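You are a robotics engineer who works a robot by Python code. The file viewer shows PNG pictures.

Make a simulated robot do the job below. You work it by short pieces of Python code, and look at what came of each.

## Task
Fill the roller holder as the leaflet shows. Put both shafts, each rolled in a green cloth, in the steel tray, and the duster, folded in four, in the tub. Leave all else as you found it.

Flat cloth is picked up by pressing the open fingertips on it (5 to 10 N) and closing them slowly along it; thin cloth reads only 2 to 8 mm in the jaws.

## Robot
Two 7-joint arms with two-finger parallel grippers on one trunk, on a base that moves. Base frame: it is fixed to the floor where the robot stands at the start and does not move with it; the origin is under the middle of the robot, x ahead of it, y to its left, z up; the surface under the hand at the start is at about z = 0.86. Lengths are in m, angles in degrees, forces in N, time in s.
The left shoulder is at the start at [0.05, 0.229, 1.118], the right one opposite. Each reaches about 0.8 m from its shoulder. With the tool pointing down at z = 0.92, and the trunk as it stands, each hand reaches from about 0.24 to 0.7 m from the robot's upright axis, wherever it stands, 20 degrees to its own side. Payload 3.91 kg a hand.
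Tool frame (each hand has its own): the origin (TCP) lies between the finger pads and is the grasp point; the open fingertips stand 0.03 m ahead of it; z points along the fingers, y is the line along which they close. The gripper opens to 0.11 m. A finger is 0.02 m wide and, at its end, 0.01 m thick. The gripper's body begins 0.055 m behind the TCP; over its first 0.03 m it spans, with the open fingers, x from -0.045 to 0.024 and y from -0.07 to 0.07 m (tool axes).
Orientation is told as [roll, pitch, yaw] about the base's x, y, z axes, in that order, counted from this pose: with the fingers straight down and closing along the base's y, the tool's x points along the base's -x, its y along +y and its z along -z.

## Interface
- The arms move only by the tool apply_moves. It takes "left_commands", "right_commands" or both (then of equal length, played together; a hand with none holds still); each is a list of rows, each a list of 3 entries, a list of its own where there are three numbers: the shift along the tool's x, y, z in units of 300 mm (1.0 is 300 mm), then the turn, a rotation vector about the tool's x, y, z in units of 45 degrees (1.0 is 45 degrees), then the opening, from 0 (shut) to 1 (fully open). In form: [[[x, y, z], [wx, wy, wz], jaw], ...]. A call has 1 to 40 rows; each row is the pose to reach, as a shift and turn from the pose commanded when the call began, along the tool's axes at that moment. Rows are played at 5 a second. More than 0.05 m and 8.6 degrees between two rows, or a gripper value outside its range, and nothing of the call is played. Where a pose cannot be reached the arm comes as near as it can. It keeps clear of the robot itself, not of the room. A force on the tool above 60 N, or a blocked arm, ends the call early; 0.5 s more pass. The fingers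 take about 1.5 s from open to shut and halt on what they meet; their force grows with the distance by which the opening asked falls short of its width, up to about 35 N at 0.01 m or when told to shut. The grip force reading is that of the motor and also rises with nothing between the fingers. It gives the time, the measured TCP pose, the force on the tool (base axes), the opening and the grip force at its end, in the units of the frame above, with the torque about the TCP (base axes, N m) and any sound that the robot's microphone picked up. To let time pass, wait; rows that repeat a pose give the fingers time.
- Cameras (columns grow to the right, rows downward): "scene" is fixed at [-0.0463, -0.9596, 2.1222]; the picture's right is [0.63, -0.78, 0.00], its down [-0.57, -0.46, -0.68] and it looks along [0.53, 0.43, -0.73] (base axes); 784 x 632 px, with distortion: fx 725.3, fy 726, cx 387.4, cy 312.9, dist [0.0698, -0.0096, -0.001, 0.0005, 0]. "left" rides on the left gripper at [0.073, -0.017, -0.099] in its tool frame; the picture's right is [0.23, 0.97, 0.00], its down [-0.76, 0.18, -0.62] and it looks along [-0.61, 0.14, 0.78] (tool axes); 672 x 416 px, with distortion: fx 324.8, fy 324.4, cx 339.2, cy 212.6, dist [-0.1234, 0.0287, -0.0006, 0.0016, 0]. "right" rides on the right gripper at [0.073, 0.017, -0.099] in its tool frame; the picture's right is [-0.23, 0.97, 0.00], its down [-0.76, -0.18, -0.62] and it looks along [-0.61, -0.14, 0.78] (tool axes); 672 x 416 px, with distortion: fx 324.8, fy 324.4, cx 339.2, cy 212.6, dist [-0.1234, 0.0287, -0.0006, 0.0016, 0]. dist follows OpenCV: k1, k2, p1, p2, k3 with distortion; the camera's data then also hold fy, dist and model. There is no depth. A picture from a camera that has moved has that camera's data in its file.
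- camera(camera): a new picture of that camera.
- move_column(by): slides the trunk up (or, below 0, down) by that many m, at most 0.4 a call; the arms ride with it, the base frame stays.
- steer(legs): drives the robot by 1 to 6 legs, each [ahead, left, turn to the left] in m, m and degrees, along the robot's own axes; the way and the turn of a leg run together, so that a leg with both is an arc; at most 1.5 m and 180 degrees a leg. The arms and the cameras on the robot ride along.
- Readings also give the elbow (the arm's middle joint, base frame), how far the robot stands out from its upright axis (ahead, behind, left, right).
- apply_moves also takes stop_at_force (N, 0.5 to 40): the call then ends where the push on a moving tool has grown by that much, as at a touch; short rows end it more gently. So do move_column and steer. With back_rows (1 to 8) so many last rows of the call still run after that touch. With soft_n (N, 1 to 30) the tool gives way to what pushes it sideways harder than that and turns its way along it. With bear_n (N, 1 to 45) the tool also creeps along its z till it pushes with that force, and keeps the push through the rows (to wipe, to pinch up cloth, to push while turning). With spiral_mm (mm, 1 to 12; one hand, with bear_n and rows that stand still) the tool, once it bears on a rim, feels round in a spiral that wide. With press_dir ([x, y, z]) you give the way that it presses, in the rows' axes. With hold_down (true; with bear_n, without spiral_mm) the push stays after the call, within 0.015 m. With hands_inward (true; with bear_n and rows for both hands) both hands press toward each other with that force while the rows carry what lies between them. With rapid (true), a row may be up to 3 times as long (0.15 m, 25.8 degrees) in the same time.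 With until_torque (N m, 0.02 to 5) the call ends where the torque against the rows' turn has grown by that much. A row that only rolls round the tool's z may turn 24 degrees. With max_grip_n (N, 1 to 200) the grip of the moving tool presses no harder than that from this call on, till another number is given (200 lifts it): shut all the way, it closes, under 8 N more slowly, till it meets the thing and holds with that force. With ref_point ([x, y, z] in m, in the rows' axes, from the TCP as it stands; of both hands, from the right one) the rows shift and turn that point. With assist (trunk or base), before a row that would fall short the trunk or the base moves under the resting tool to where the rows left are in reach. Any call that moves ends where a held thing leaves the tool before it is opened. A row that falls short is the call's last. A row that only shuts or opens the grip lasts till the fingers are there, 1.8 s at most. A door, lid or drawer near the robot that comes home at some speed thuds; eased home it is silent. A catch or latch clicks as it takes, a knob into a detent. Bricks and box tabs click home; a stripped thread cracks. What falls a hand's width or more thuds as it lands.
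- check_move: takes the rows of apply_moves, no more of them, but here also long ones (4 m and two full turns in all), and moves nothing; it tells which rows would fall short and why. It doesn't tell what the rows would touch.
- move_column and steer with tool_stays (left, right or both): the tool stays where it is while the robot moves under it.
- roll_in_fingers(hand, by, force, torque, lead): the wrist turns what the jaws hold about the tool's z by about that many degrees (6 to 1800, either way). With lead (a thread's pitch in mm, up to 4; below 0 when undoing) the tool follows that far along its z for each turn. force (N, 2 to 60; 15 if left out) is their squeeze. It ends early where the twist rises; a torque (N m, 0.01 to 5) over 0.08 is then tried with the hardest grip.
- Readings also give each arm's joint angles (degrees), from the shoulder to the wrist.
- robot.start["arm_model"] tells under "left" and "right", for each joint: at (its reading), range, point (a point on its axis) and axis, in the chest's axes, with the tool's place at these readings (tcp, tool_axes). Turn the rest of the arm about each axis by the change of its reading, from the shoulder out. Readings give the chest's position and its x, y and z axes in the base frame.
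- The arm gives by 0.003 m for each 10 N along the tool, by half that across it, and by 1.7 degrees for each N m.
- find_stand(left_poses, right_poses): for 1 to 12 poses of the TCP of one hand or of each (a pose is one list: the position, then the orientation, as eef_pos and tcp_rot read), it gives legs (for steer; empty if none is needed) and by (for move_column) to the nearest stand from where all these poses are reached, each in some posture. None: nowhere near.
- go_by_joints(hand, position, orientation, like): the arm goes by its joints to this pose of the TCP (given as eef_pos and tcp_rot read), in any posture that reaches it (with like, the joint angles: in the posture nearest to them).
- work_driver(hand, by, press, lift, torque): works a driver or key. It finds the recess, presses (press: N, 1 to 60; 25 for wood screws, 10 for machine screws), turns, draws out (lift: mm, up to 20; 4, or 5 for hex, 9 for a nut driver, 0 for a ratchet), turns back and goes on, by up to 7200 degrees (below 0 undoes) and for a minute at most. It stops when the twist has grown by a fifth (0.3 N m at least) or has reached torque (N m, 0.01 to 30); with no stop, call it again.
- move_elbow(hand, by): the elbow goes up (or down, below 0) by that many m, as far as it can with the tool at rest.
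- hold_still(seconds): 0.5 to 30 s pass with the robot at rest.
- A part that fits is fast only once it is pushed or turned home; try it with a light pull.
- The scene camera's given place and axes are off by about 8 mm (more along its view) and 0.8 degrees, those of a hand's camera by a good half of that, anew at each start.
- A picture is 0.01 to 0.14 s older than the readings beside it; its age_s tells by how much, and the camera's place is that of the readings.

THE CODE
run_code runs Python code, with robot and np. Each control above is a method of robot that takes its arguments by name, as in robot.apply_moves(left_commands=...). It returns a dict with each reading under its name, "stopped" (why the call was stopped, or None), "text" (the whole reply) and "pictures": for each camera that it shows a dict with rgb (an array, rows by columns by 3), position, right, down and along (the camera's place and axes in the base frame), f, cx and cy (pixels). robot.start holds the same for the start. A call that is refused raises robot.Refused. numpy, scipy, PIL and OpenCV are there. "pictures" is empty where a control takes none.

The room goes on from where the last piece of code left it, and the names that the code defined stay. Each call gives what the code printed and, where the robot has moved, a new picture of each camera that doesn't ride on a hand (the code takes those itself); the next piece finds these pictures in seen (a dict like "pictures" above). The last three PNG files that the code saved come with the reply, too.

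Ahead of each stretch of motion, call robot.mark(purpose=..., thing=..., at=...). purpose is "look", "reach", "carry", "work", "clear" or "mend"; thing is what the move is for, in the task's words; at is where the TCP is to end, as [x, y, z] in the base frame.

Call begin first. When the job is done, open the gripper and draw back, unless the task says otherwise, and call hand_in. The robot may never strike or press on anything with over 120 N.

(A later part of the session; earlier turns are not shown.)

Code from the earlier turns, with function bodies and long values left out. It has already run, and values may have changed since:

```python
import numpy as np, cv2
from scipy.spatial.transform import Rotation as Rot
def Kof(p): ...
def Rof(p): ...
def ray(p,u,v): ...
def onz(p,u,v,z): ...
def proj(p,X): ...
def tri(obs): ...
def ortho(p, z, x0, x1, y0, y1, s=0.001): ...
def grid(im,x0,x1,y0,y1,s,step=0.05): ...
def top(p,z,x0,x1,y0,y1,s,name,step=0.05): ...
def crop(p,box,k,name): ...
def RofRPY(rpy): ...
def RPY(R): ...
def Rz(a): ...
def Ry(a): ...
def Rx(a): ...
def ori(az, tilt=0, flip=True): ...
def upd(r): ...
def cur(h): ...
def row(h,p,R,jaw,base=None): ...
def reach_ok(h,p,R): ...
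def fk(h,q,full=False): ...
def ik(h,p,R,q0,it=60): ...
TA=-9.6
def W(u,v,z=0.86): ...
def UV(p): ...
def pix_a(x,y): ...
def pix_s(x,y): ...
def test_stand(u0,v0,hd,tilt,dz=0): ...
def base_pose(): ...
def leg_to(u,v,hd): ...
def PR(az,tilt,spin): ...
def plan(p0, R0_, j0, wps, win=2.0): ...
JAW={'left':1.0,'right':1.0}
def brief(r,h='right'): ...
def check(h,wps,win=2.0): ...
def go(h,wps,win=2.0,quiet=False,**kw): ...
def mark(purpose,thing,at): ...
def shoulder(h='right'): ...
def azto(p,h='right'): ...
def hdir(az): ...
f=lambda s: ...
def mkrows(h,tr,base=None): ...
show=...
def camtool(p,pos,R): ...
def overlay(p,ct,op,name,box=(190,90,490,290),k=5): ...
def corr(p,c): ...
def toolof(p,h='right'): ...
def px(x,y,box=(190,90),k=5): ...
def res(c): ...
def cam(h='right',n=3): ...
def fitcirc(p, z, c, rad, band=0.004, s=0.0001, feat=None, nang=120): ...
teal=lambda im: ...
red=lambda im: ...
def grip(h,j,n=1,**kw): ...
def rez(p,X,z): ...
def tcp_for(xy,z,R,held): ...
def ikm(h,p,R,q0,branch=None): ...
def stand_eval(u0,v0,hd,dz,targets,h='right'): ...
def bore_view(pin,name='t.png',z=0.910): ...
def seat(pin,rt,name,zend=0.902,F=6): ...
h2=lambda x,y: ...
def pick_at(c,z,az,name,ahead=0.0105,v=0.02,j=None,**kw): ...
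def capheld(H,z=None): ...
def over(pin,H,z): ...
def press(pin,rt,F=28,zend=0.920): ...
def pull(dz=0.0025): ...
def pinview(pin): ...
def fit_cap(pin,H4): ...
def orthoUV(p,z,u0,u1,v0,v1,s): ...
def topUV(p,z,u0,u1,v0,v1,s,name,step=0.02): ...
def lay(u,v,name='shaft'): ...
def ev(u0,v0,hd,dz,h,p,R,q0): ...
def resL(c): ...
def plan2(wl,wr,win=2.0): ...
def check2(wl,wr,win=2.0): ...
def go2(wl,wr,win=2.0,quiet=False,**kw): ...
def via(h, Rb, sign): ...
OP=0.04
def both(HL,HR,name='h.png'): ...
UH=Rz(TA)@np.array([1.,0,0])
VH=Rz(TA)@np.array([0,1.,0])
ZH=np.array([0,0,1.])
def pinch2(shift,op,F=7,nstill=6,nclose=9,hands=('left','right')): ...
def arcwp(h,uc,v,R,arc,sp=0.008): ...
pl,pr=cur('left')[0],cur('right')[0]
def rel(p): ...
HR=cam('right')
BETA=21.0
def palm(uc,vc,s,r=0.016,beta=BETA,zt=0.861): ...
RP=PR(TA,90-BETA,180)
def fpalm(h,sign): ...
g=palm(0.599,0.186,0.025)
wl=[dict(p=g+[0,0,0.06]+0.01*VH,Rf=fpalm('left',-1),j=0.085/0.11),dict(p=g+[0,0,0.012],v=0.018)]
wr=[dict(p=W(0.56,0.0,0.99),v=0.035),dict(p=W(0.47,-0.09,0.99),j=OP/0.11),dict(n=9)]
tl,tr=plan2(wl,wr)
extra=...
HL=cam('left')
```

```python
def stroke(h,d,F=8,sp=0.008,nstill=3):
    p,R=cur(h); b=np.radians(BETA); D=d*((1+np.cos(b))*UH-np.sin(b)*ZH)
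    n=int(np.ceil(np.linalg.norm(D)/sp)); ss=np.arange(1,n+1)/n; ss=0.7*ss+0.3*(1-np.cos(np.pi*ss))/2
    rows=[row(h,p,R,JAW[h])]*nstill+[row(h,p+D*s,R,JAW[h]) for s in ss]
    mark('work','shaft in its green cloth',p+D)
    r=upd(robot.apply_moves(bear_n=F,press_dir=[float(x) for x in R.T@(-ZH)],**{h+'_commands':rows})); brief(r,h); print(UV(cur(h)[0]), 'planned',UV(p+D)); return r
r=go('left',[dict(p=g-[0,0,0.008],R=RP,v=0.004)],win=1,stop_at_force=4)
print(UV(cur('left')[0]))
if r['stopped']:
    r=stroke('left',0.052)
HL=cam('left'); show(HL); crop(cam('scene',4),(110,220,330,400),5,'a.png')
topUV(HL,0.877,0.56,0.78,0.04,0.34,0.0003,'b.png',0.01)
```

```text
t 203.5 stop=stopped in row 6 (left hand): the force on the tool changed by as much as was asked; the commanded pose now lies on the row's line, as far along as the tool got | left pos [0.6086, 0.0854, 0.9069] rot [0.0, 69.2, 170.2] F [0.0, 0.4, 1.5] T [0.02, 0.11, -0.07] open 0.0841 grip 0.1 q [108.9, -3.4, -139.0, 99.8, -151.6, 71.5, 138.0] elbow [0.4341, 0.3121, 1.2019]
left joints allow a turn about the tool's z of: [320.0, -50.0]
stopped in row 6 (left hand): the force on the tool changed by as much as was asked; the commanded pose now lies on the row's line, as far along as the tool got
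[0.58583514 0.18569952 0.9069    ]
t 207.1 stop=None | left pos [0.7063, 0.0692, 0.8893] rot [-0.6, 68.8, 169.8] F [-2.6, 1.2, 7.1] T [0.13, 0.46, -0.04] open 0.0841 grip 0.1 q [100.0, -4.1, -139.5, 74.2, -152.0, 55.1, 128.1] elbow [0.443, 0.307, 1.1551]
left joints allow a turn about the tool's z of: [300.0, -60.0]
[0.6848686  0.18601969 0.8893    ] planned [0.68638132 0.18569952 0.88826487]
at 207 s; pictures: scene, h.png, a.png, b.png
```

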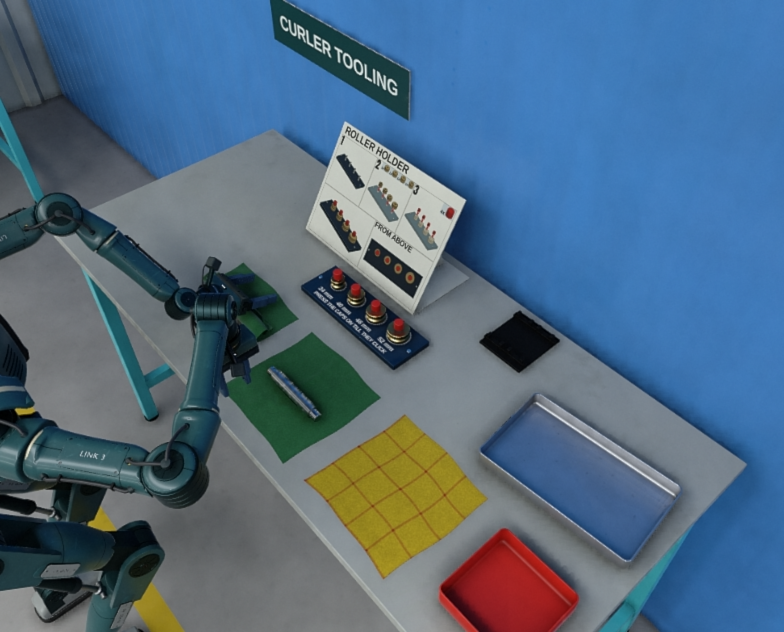

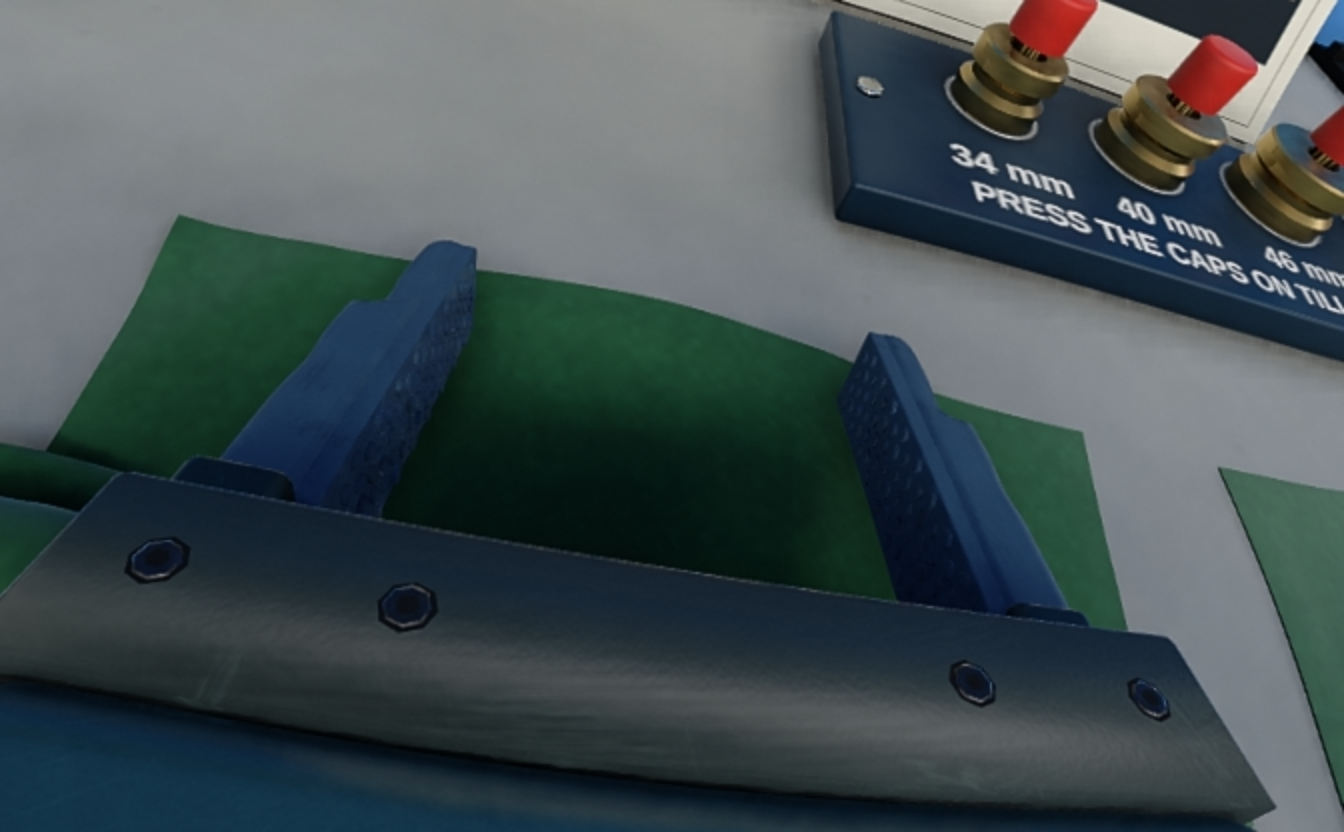

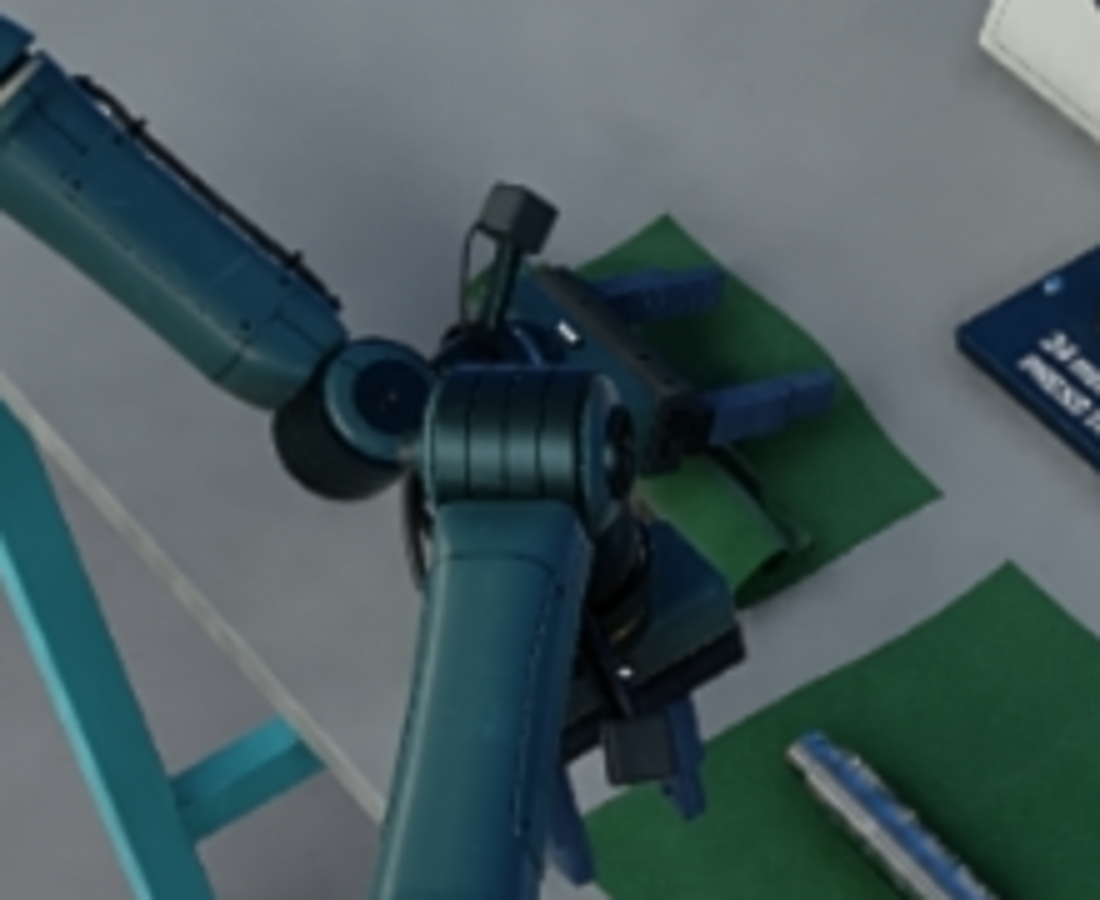

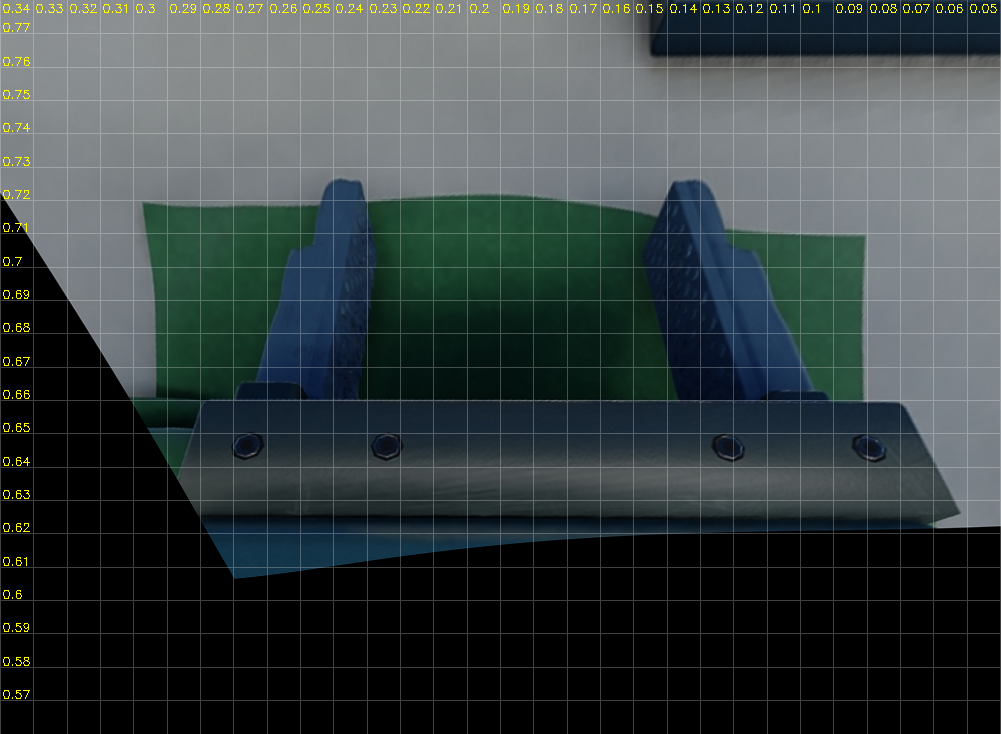

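```python
p,R=cur('left')
g=palm(0.638,0.186,0.025)
mark('reach','shaft in its green cloth',g)
go('left',[dict(p=p+[0,0,0.02],v=0.012),dict(p=g+[0,0,0.025],R=RP,v=0.025)])
HL=cam('left'); show(HL); crop(cam('scene',4),(110,220,330,400),5,'a.png')
topUV(HL,0.877,0.56,0.78,0.04,0.34,0.0003,'b.png',0.01)
```

```text
t 208.9 stop=None | left pos [0.6459, 0.0797, 0.9325] rot [-0.2, 69.1, 170.1] F [-0.1, 0.4, 1.3] T [0.02, 0.14, -0.06] open 0.0841 grip 0.0 q [107.6, 1.3, -133.6, 93.8, -151.6, 67.1, 128.2] elbow [0.4409, 0.335, 1.196]
left joints allow a turn about the tool's z of: [310.0, -60.0]
at 209 s; pictures: scene, h.png, a.png, b.png
```

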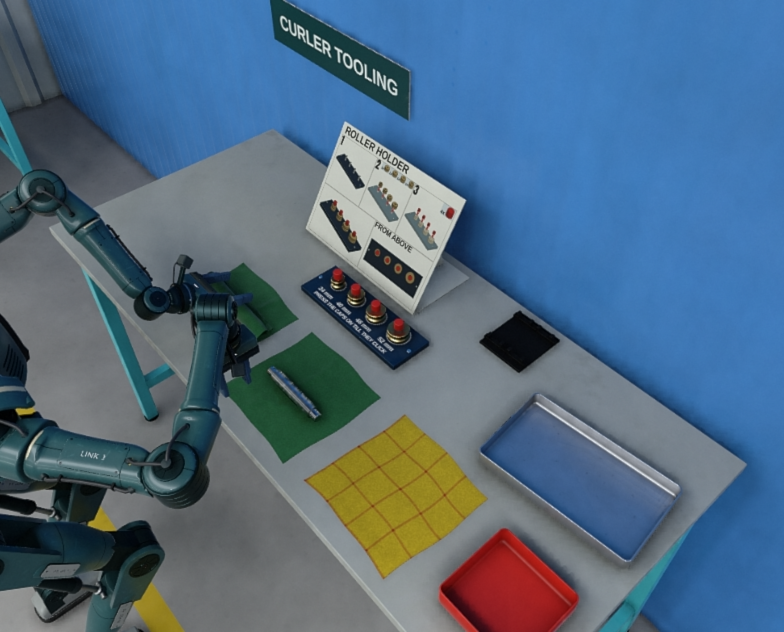

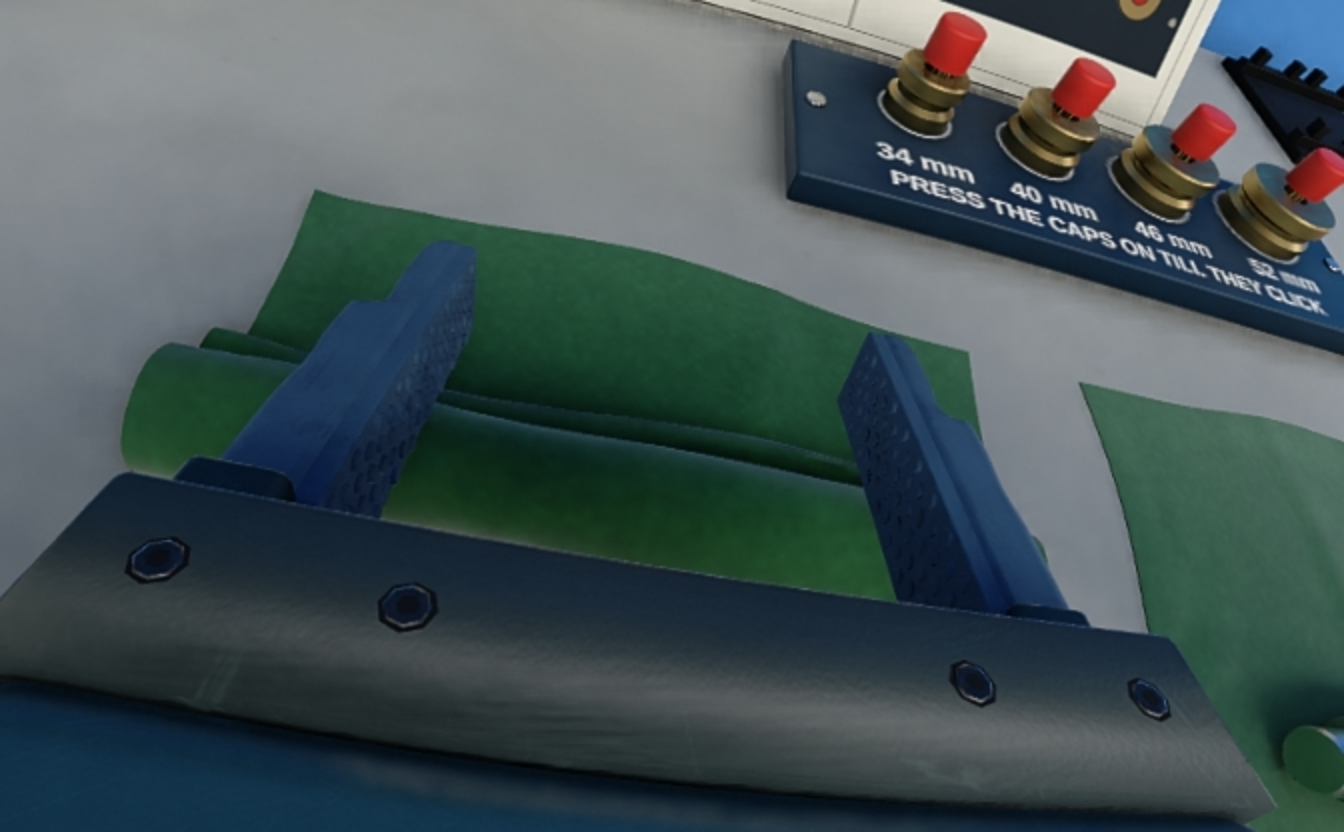

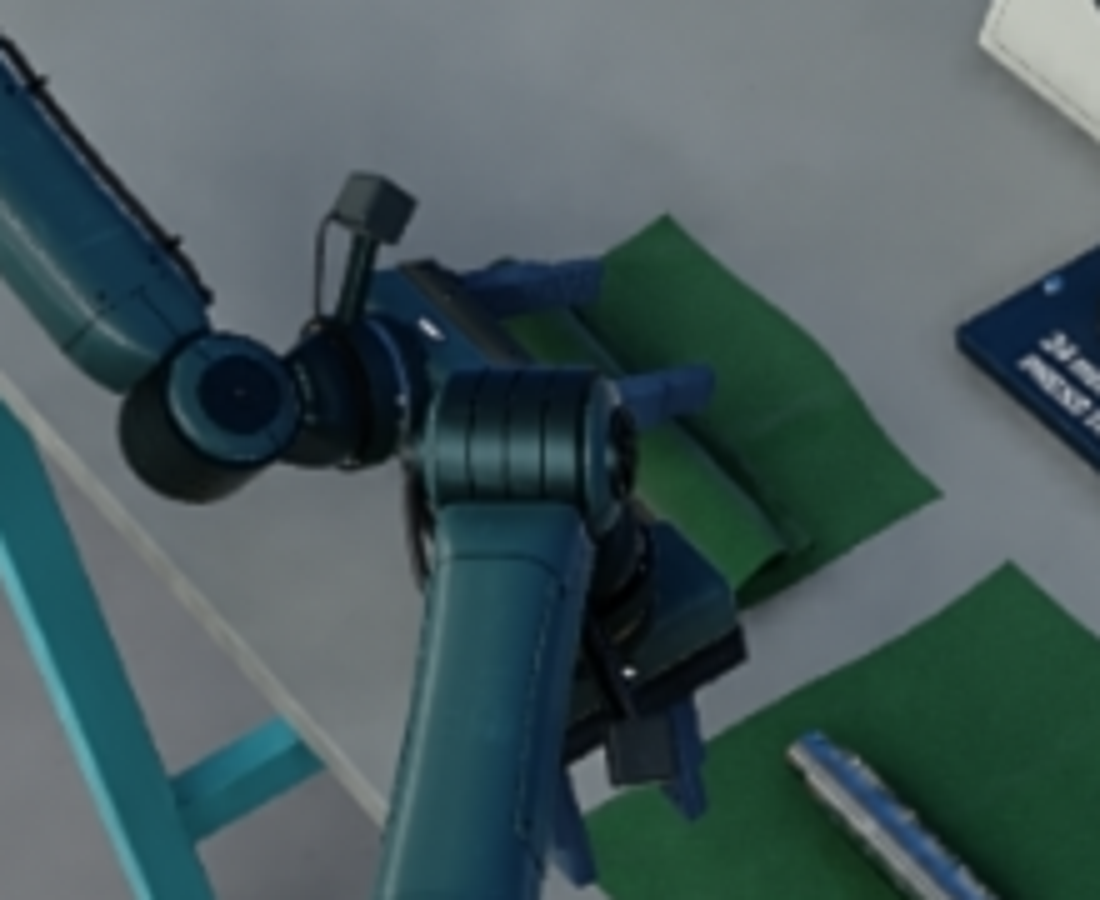

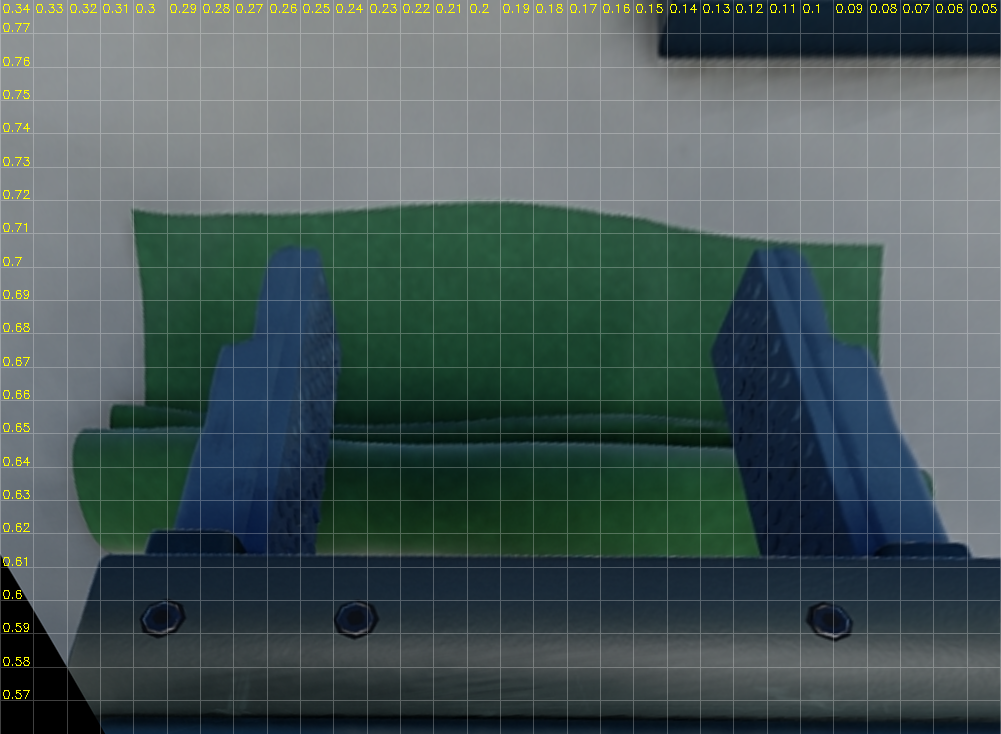

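```python
BETA=14.0; RP=PR(TA,90-BETA,180)
g=palm(0.630,0.186,0.023,r=0.015,beta=BETA); print(UV(g))
print(robot.check_move(left_commands=mkrows('left',[(g,RP,0.77),(palm(0.657,0.186,-0.004,r=0.015,beta=BETA),RP,0.77)]))['text'])
mark('reach','shaft in its green cloth',g)
go('left',[dict(p=g+[0,0,0.009],R=RP,v=0.012)],quiet=True)
r=go('left',[dict(p=g-[0,0,0.008],R=RP,v=0.004)],win=1,stop_at_force=5)
print(UV(cur('left')[0]))
Hs0=cam('left')
if r['stopped']:
    r=stroke('left',0.024,F=22,sp=0.006,nstill=4)
HL=cam('left'); both(Hs0,HL); crop(cam('scene',4),(110,220,330,400),5,'a.png')
topUV(HL,0.877,0.56,0.78,0.04,0.34,0.0003,'b.png',0.01)
```

```text
[0.61373125 0.186      0.9058216 ]
every row is in reach
t 211.8 stop=stopped in row 6 (left hand): the force on the tool changed by as much as was asked; the commanded pose now lies on the row's line, as far along as the tool got | left pos [0.6368, 0.0813, 0.9043] rot [-1.4, 76.4, 168.9] F [-0.1, -0.3, 1.6] T [0.06, 0.07, 0.01] open 0.0841 grip 0.0 q [101.5, -1.0, -136.8, 92.9, -161.7, 75.4, 134.8] elbow [0.4452, 0.323, 1.1631]
left joints allow a turn about the tool's z of: [310.0, -40.0]
stopped in row 6 (left hand): the force on the tool changed by as much as was asked; the commanded pose now lies on the row's line, as far along as the tool got
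[0.61432398 0.18635982 0.9043    ]
t 214.6 stop=None | left pos [0.6849, 0.0722, 0.8996] rot [-3.2, 77.1, 167.5] F [2.6, -2.0, 20.0] T [0.38, 0.18, -0.08] open 0.0841 grip 0.1 q [97.8, -2.0, -136.7, 80.2, -162.8, 67.3, 131.5] elbow [0.4469, 0.3169, 1.1429]
left joints allow a turn about the tool's z of: [310.0, -40.0]
[0.66326798 0.18540883 0.8996    ] planned [0.66161107 0.18635982 0.89849387]
at 215 s; pictures: scene, h.png, a.png, b.png
```

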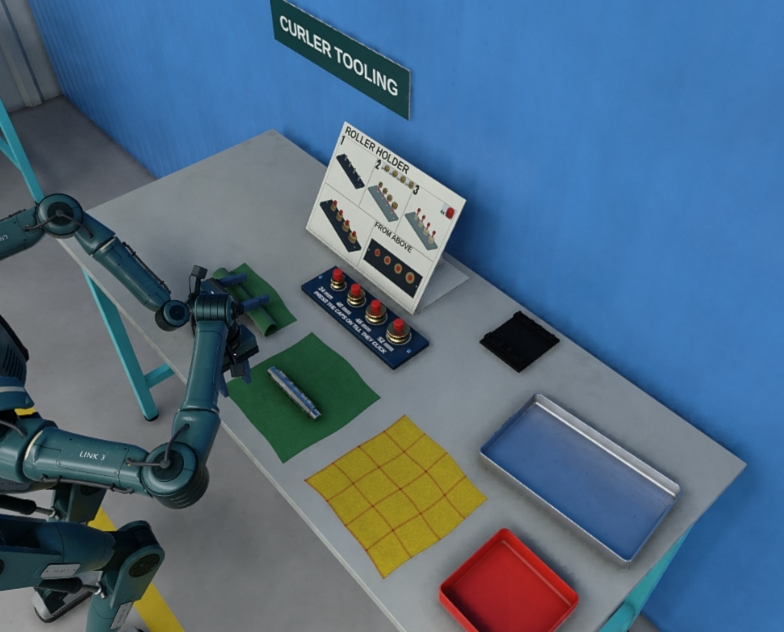

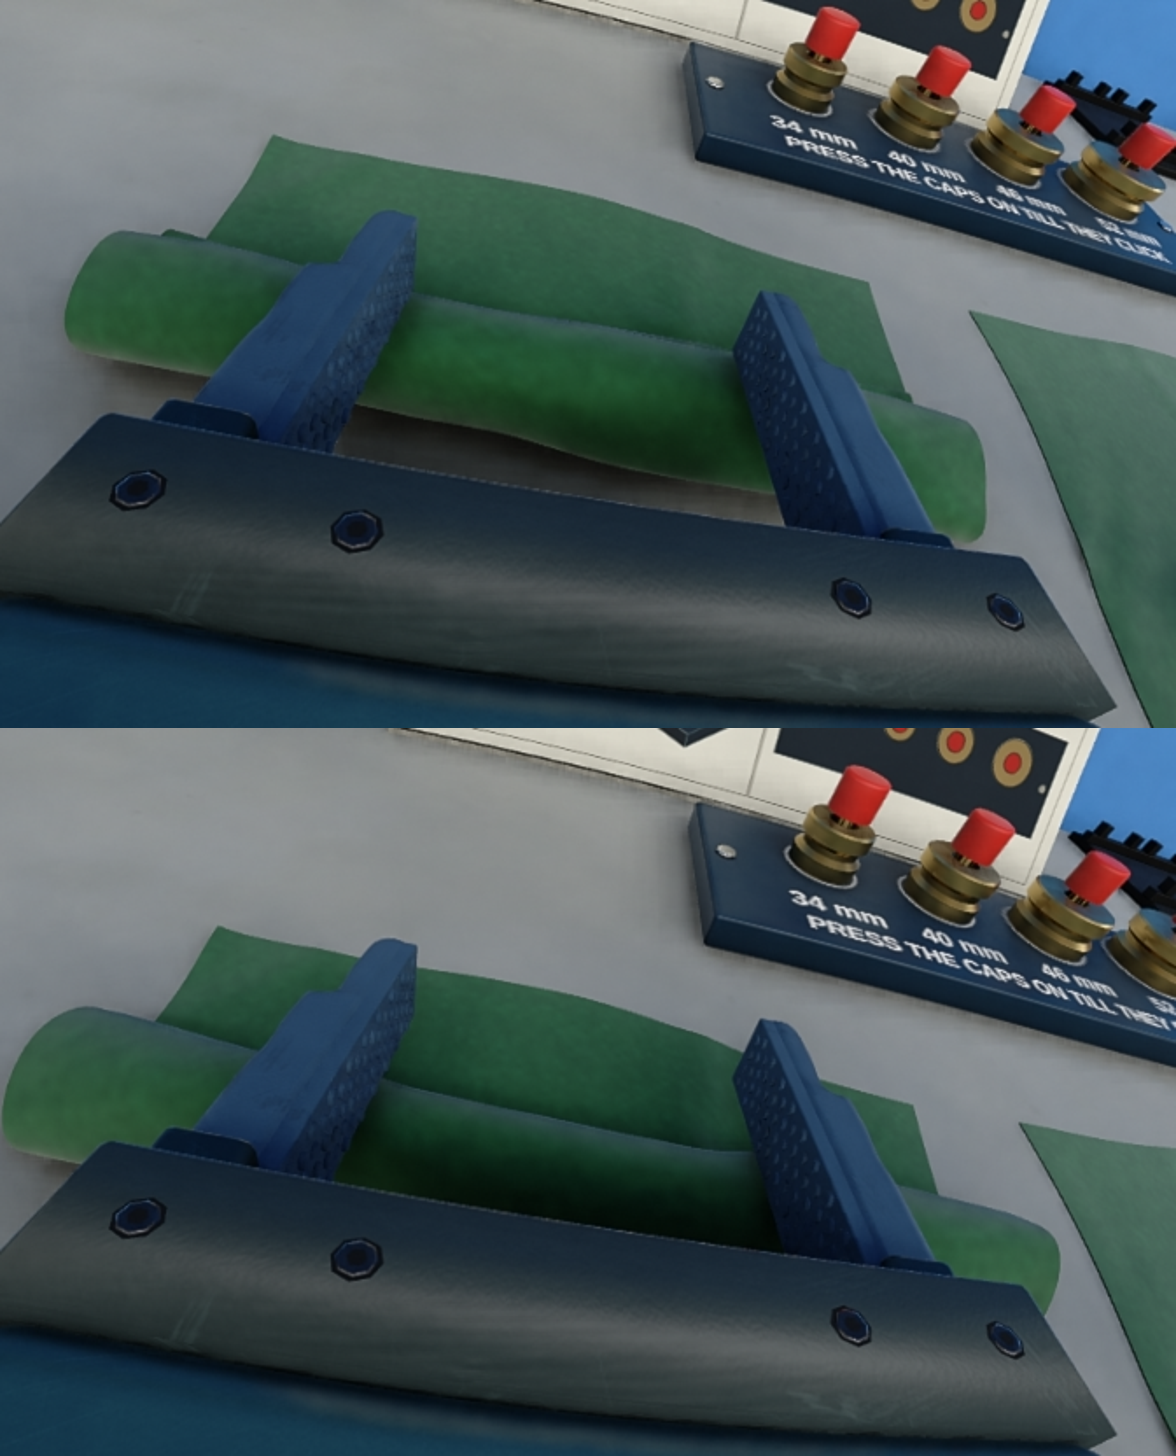

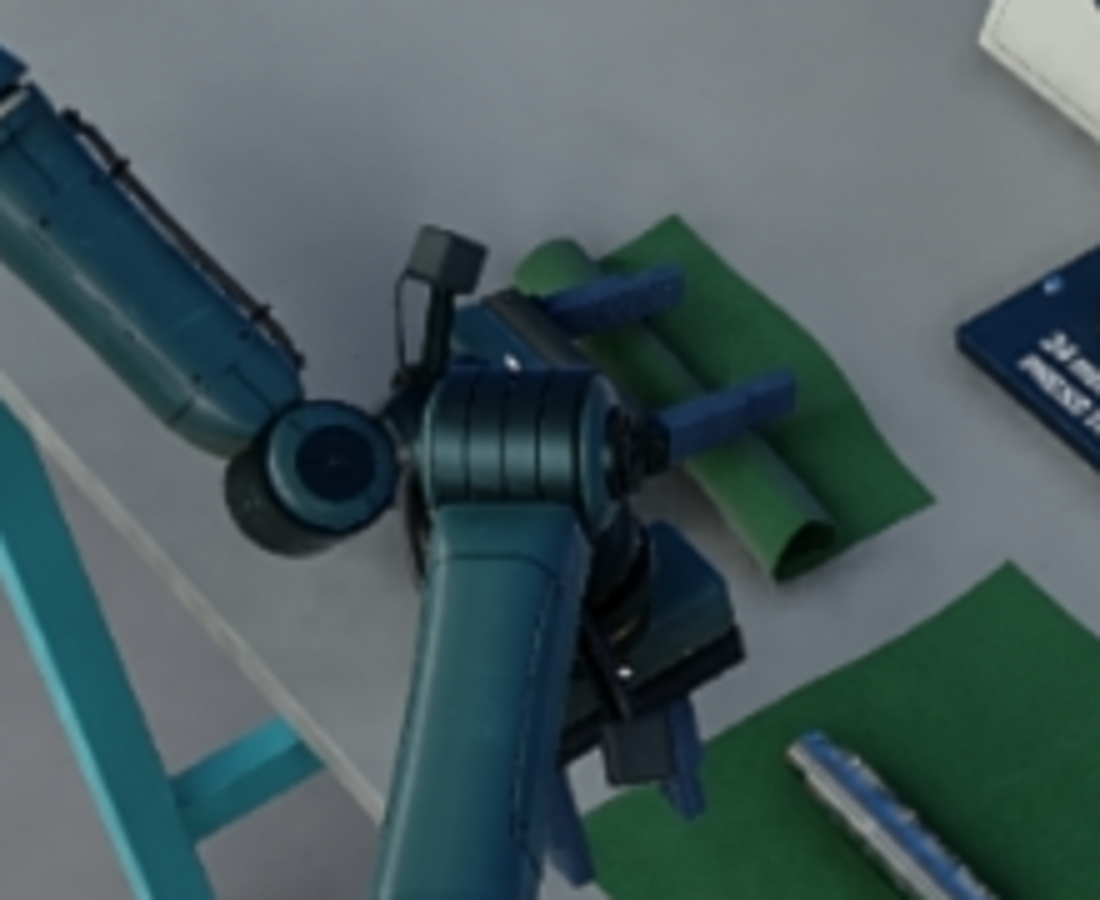

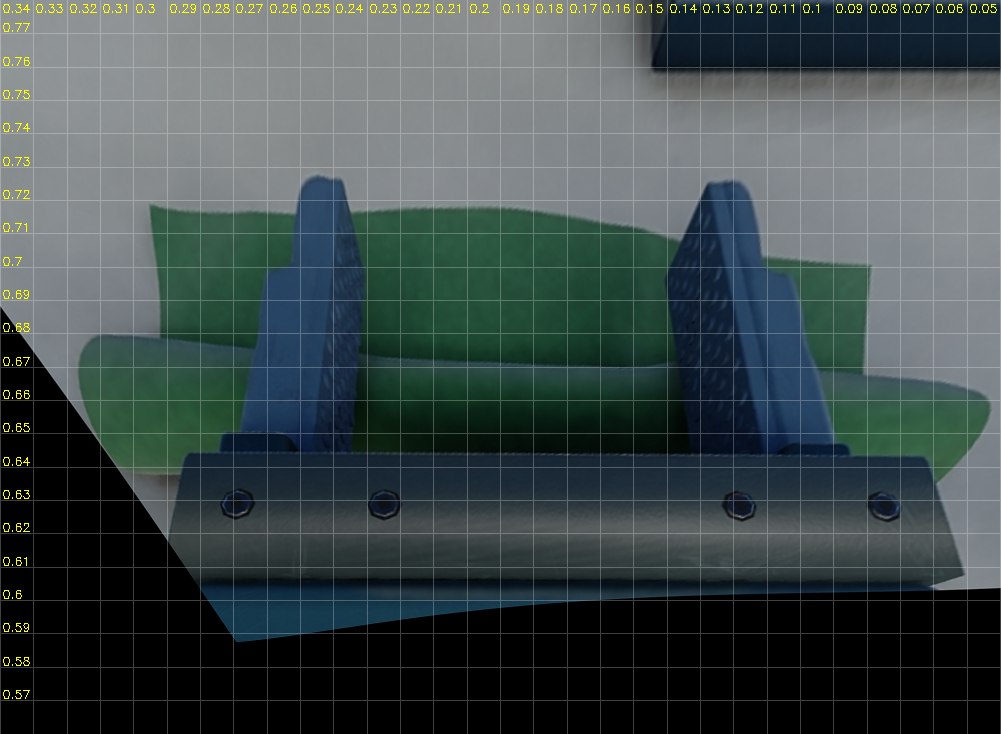

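```python
def stroke2(h,s0,s1,b0,b1,F=20,r=0.0165,sp=0.007,nstill=0):
    p,R=cur(h); d=(s0-s1)+r*np.radians(b1-b0)
    f=lambda t: palm(d*t,0,s0+(s1-s0)*t,r,b0+(b1-b0)*t)
    n=int(np.ceil(2*d/sp)); ss=np.arange(1,n+1)/n; ss=0.7*ss+0.3*(1-np.cos(np.pi*ss))/2
    rows=[row(h,p,R,JAW[h])]*nstill+[row(h,p+f(t)-f(0),Rot.from_rotvec(VH*np.radians((b1-b0)*t)).as_matrix()@R,JAW[h]) for t in ss]
    mark('work','shaft in its green cloth',p+f(1)-f(0))
    rr=upd(robot.apply_moves(bear_n=F,press_dir=[float(x) for x in R.T@(-ZH)],**{h+'_commands':rows})); brief(rr,h); print(UV(cur(h)[0]), 'planned',UV(p+f(1)-f(0)),'rolled',d); return rr
r=stroke2('left',-0.002,-0.026,13,21,F=20)
HL=cam('left'); show(HL); crop(cam('scene',4),(110,220,330,400),5,'a.png')
```

```text
t 216.7 stop=None | left pos [0.7359, 0.0638, 0.8876] rot [-3.7, 68.3, 167.2] F [2.6, -2.0, 19.4] T [0.68, 0.5, -0.09] open 0.0839 grip 0.0 q [94.8, -3.5, -134.5, 64.2, -152.0, 51.2, 118.7] elbow [0.445, 0.309, 1.1281]
left joints allow a turn about the tool's z of: [300.0, -60.0]
[0.71495464 0.18563167 0.8876    ] planned [0.71543172 0.18540883 0.88965141] rolled 0.026303834612632516
at 217 s; pictures: scene, h.png, a.png
```

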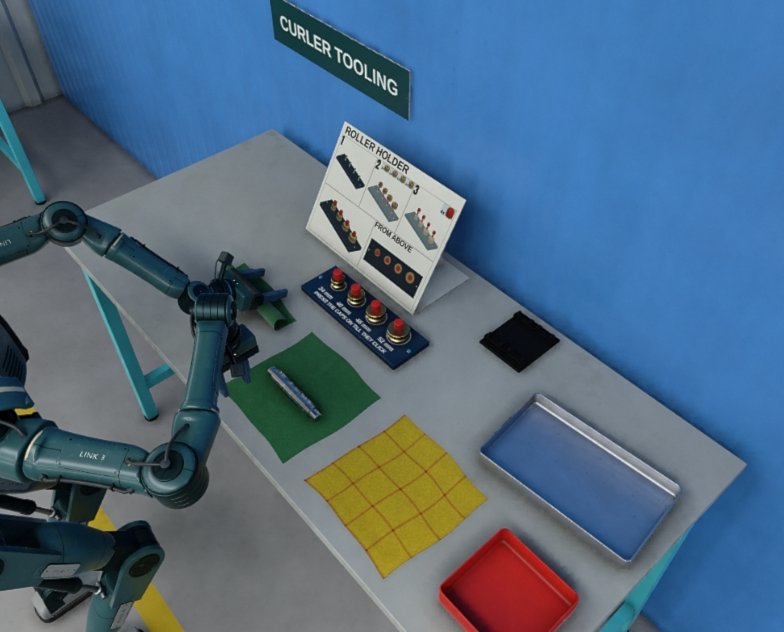

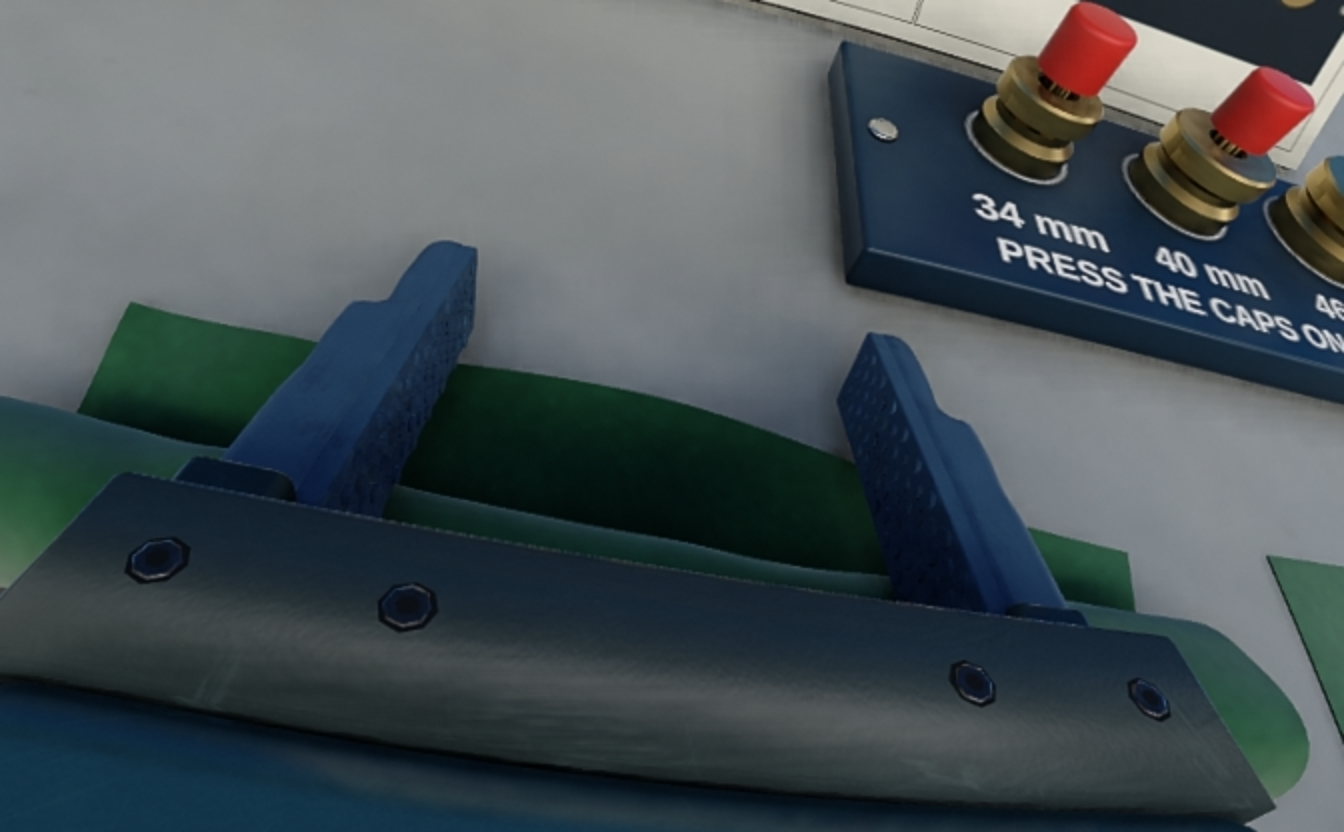

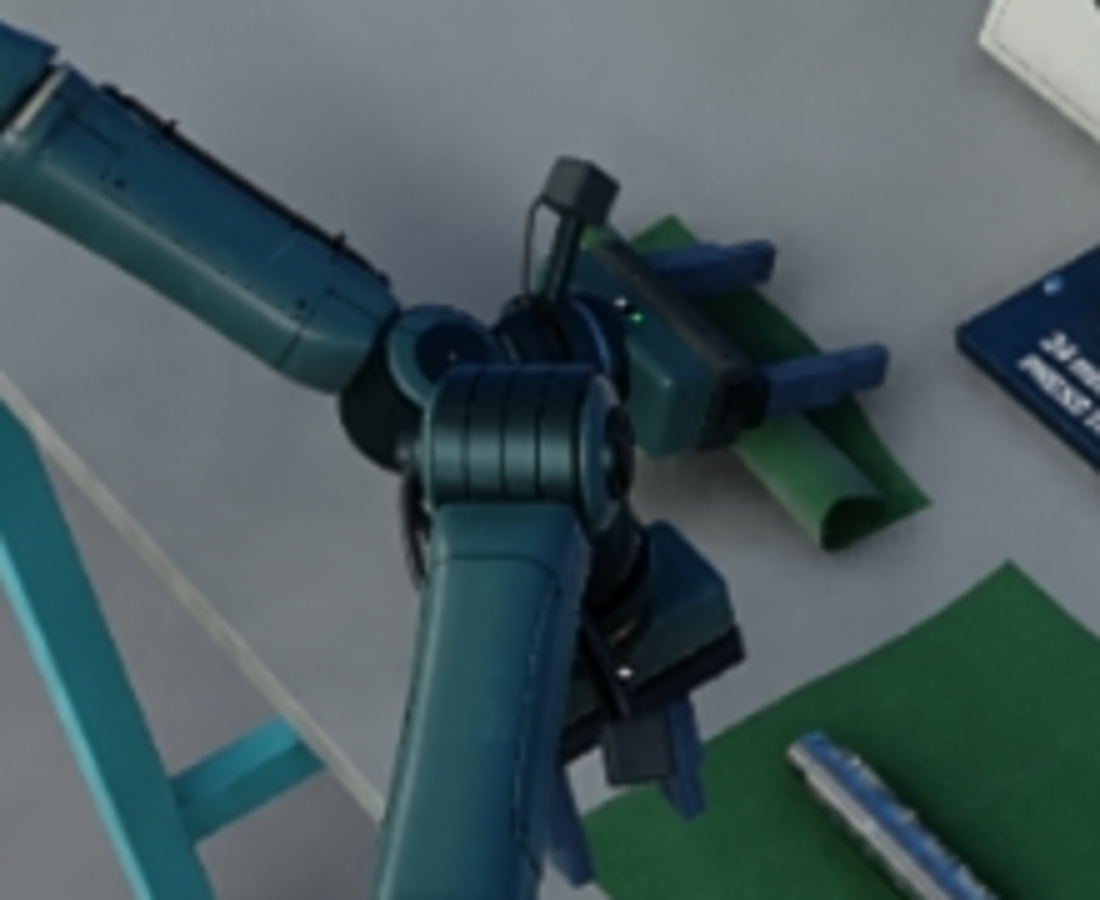

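```python
p,R=cur('left'); BETA=15.0; RP=PR(TA,90-BETA,180)
g=palm(0.68,0.186,0.023,r=0.016,beta=BETA)
mark('reach','shaft in its green cloth',g)
go('left',[dict(p=p+[0,0,0.028],v=0.012),dict(p=g+[0,0,0.026],R=RP,v=0.025,w=4)])
HL=cam('left'); show(HL); crop(cam('scene',4),(110,220,330,400),5,'a.png')
topUV(HL,0.877,0.6,0.8,0.04,0.34,0.0003,'b.png',0.01); print(UV(cur('left')[0]))
```

```text
t 218.6 stop=None | left pos [0.6844, 0.0743, 0.9245] rot [4.5, 74.5, 174.2] F [0.0, 0.5, 1.2] T [0.01, 0.14, -0.06] open 0.0841 grip 0.1 q [101.5, 1.2, -133.6, 84.3, -160.2, 65.0, 129.2] elbow [0.4479, 0.3339, 1.165]
left joints allow a turn about the tool's z of: [310.0, -50.0]
[0.66242477 0.18739604 0.9245    ]
at 219 s; pictures: scene, h.png, a.png, b.png
```

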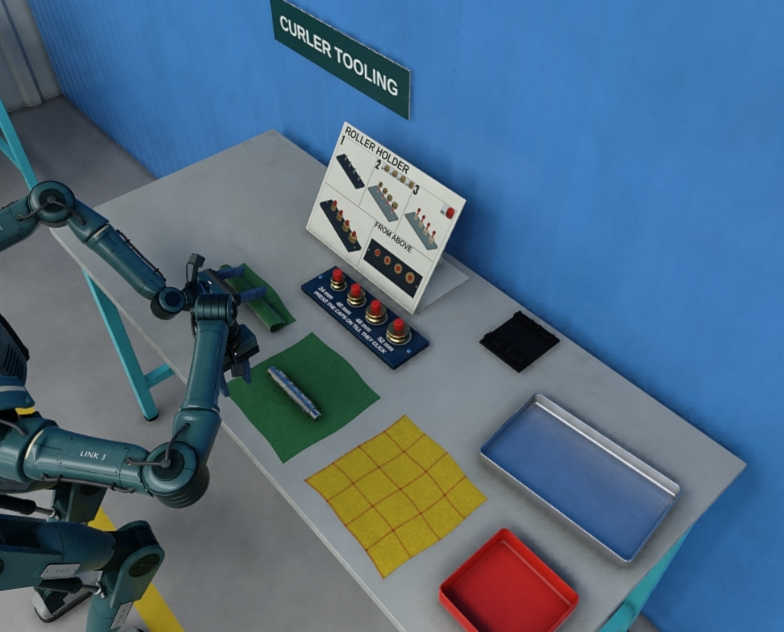

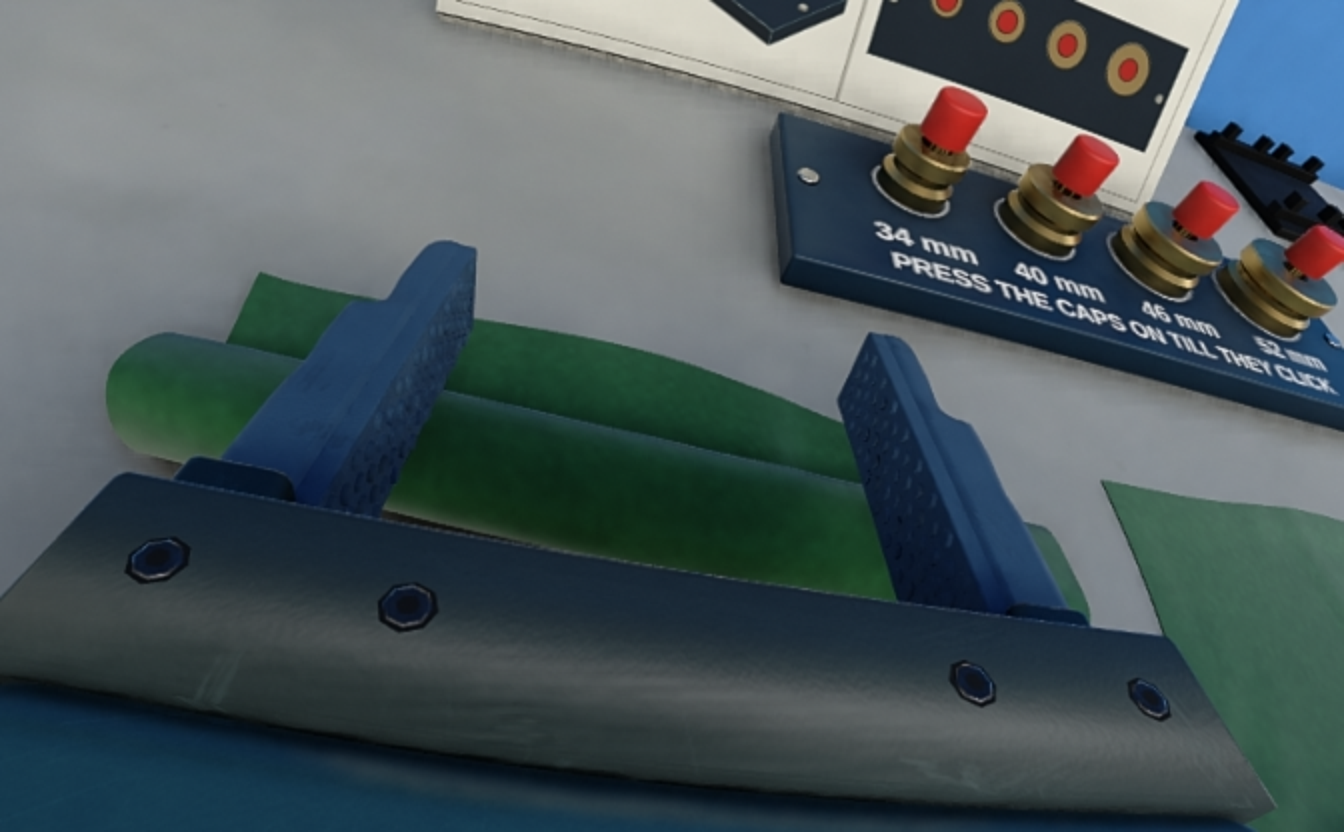

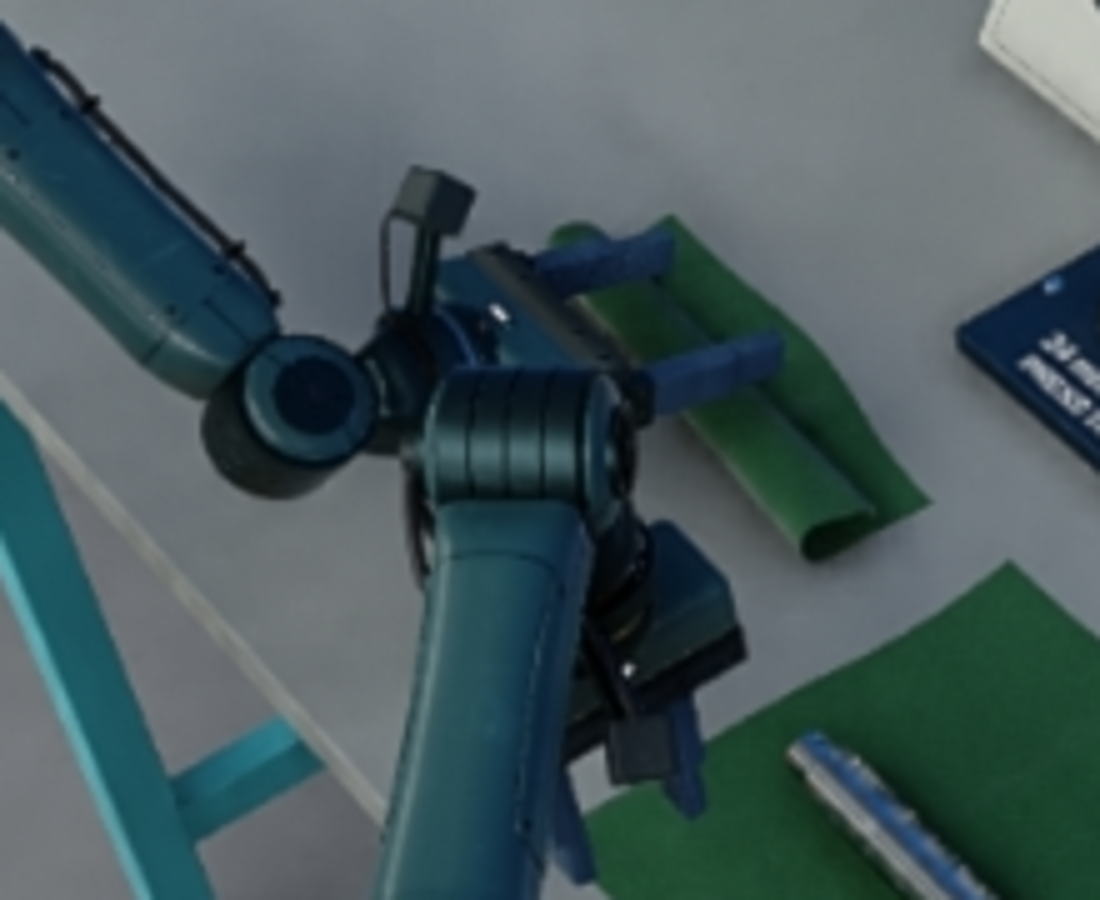

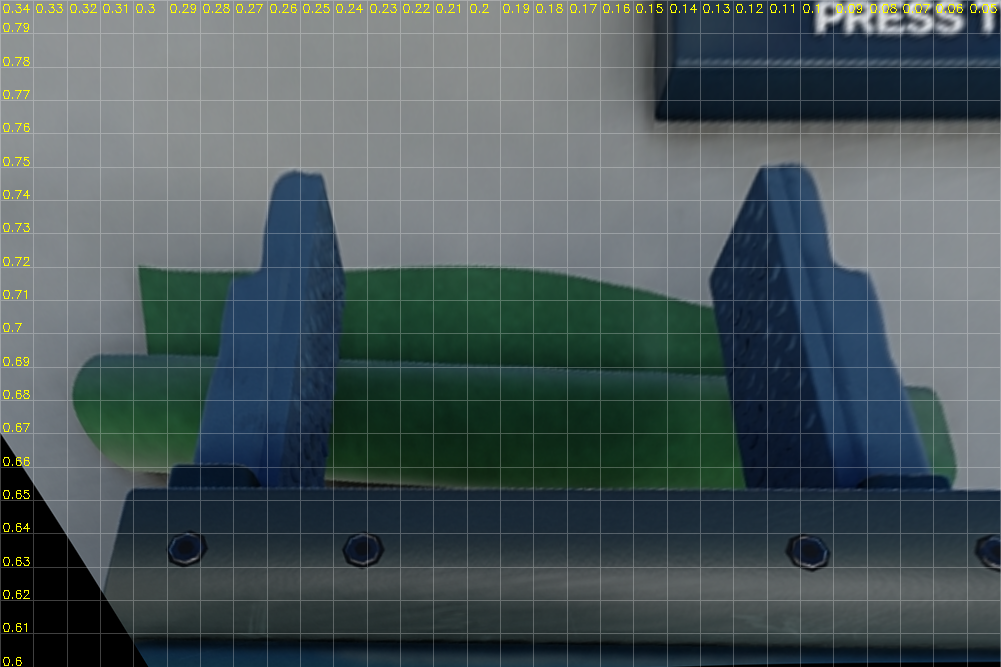

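```python
BETA=14.0; RP=PR(TA,90-BETA,180)
g=palm(0.671,0.195,0.025,r=0.016,beta=BETA)
mark('reach','shaft in its green cloth',g)
go('left',[dict(p=g+[0,0,0.008],R=RP,v=0.008,j=0.07/0.11)],quiet=True)
r=go('left',[dict(p=g-[0,0,0.008],R=RP,v=0.004)],win=1,stop_at_force=5)
print(UV(cur('left')[0]))
if r['stopped']:
    r=stroke2('left',0.025,-0.027,14,22,F=20,nstill=4)
HL=cam('left'); show(HL); crop(cam('scene',4),(110,220,330,400),5,'a.png')
```

```text
t 221.3 stop=stopped in row 5 (left hand): the force on the tool changed by as much as was asked; the commanded pose now lies on the row's line, as far along as the tool got | left pos [0.6771, 0.0831, 0.9058] rot [-0.3, 76.3, 170.0] F [0.1, 0.2, 2.0] T [0.05, 0.09, -0.05] open 0.0716 grip 0.0 q [99.0, 1.3, -135.0, 85.2, -163.9, 68.6, 131.0] elbow [0.45, 0.3341, 1.1511]
left joints allow a turn about the tool's z of: [310.0, -40.0]
stopped in row 5 (left hand): the force on the tool changed by as much as was asked; the commanded pose now lies on the row's line, as far along as the tool got
[0.65375943 0.19485539 0.9058    ]
t 225.8 stop=None | left pos [0.7832, 0.0657, 0.8885] rot [-3.0, 68.2, 167.6] F [1.8, -1.8, 20.1] T [0.66, 0.62, -0.05] open 0.0684 grip 0.1 q [89.4, -5.3, -132.0, 47.7, -149.7, 41.2, 110.0] elbow [0.4421, 0.2989, 1.1001]
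left joints allow a turn about the tool's z of: [290.0, -70.0]
[0.76127539 0.19539322 0.8885    ] planned [0.76087077 0.19485539 0.88849511] rolled 0.05430383461263252
at 226 s; pictures: scene, h.png, a.png
```

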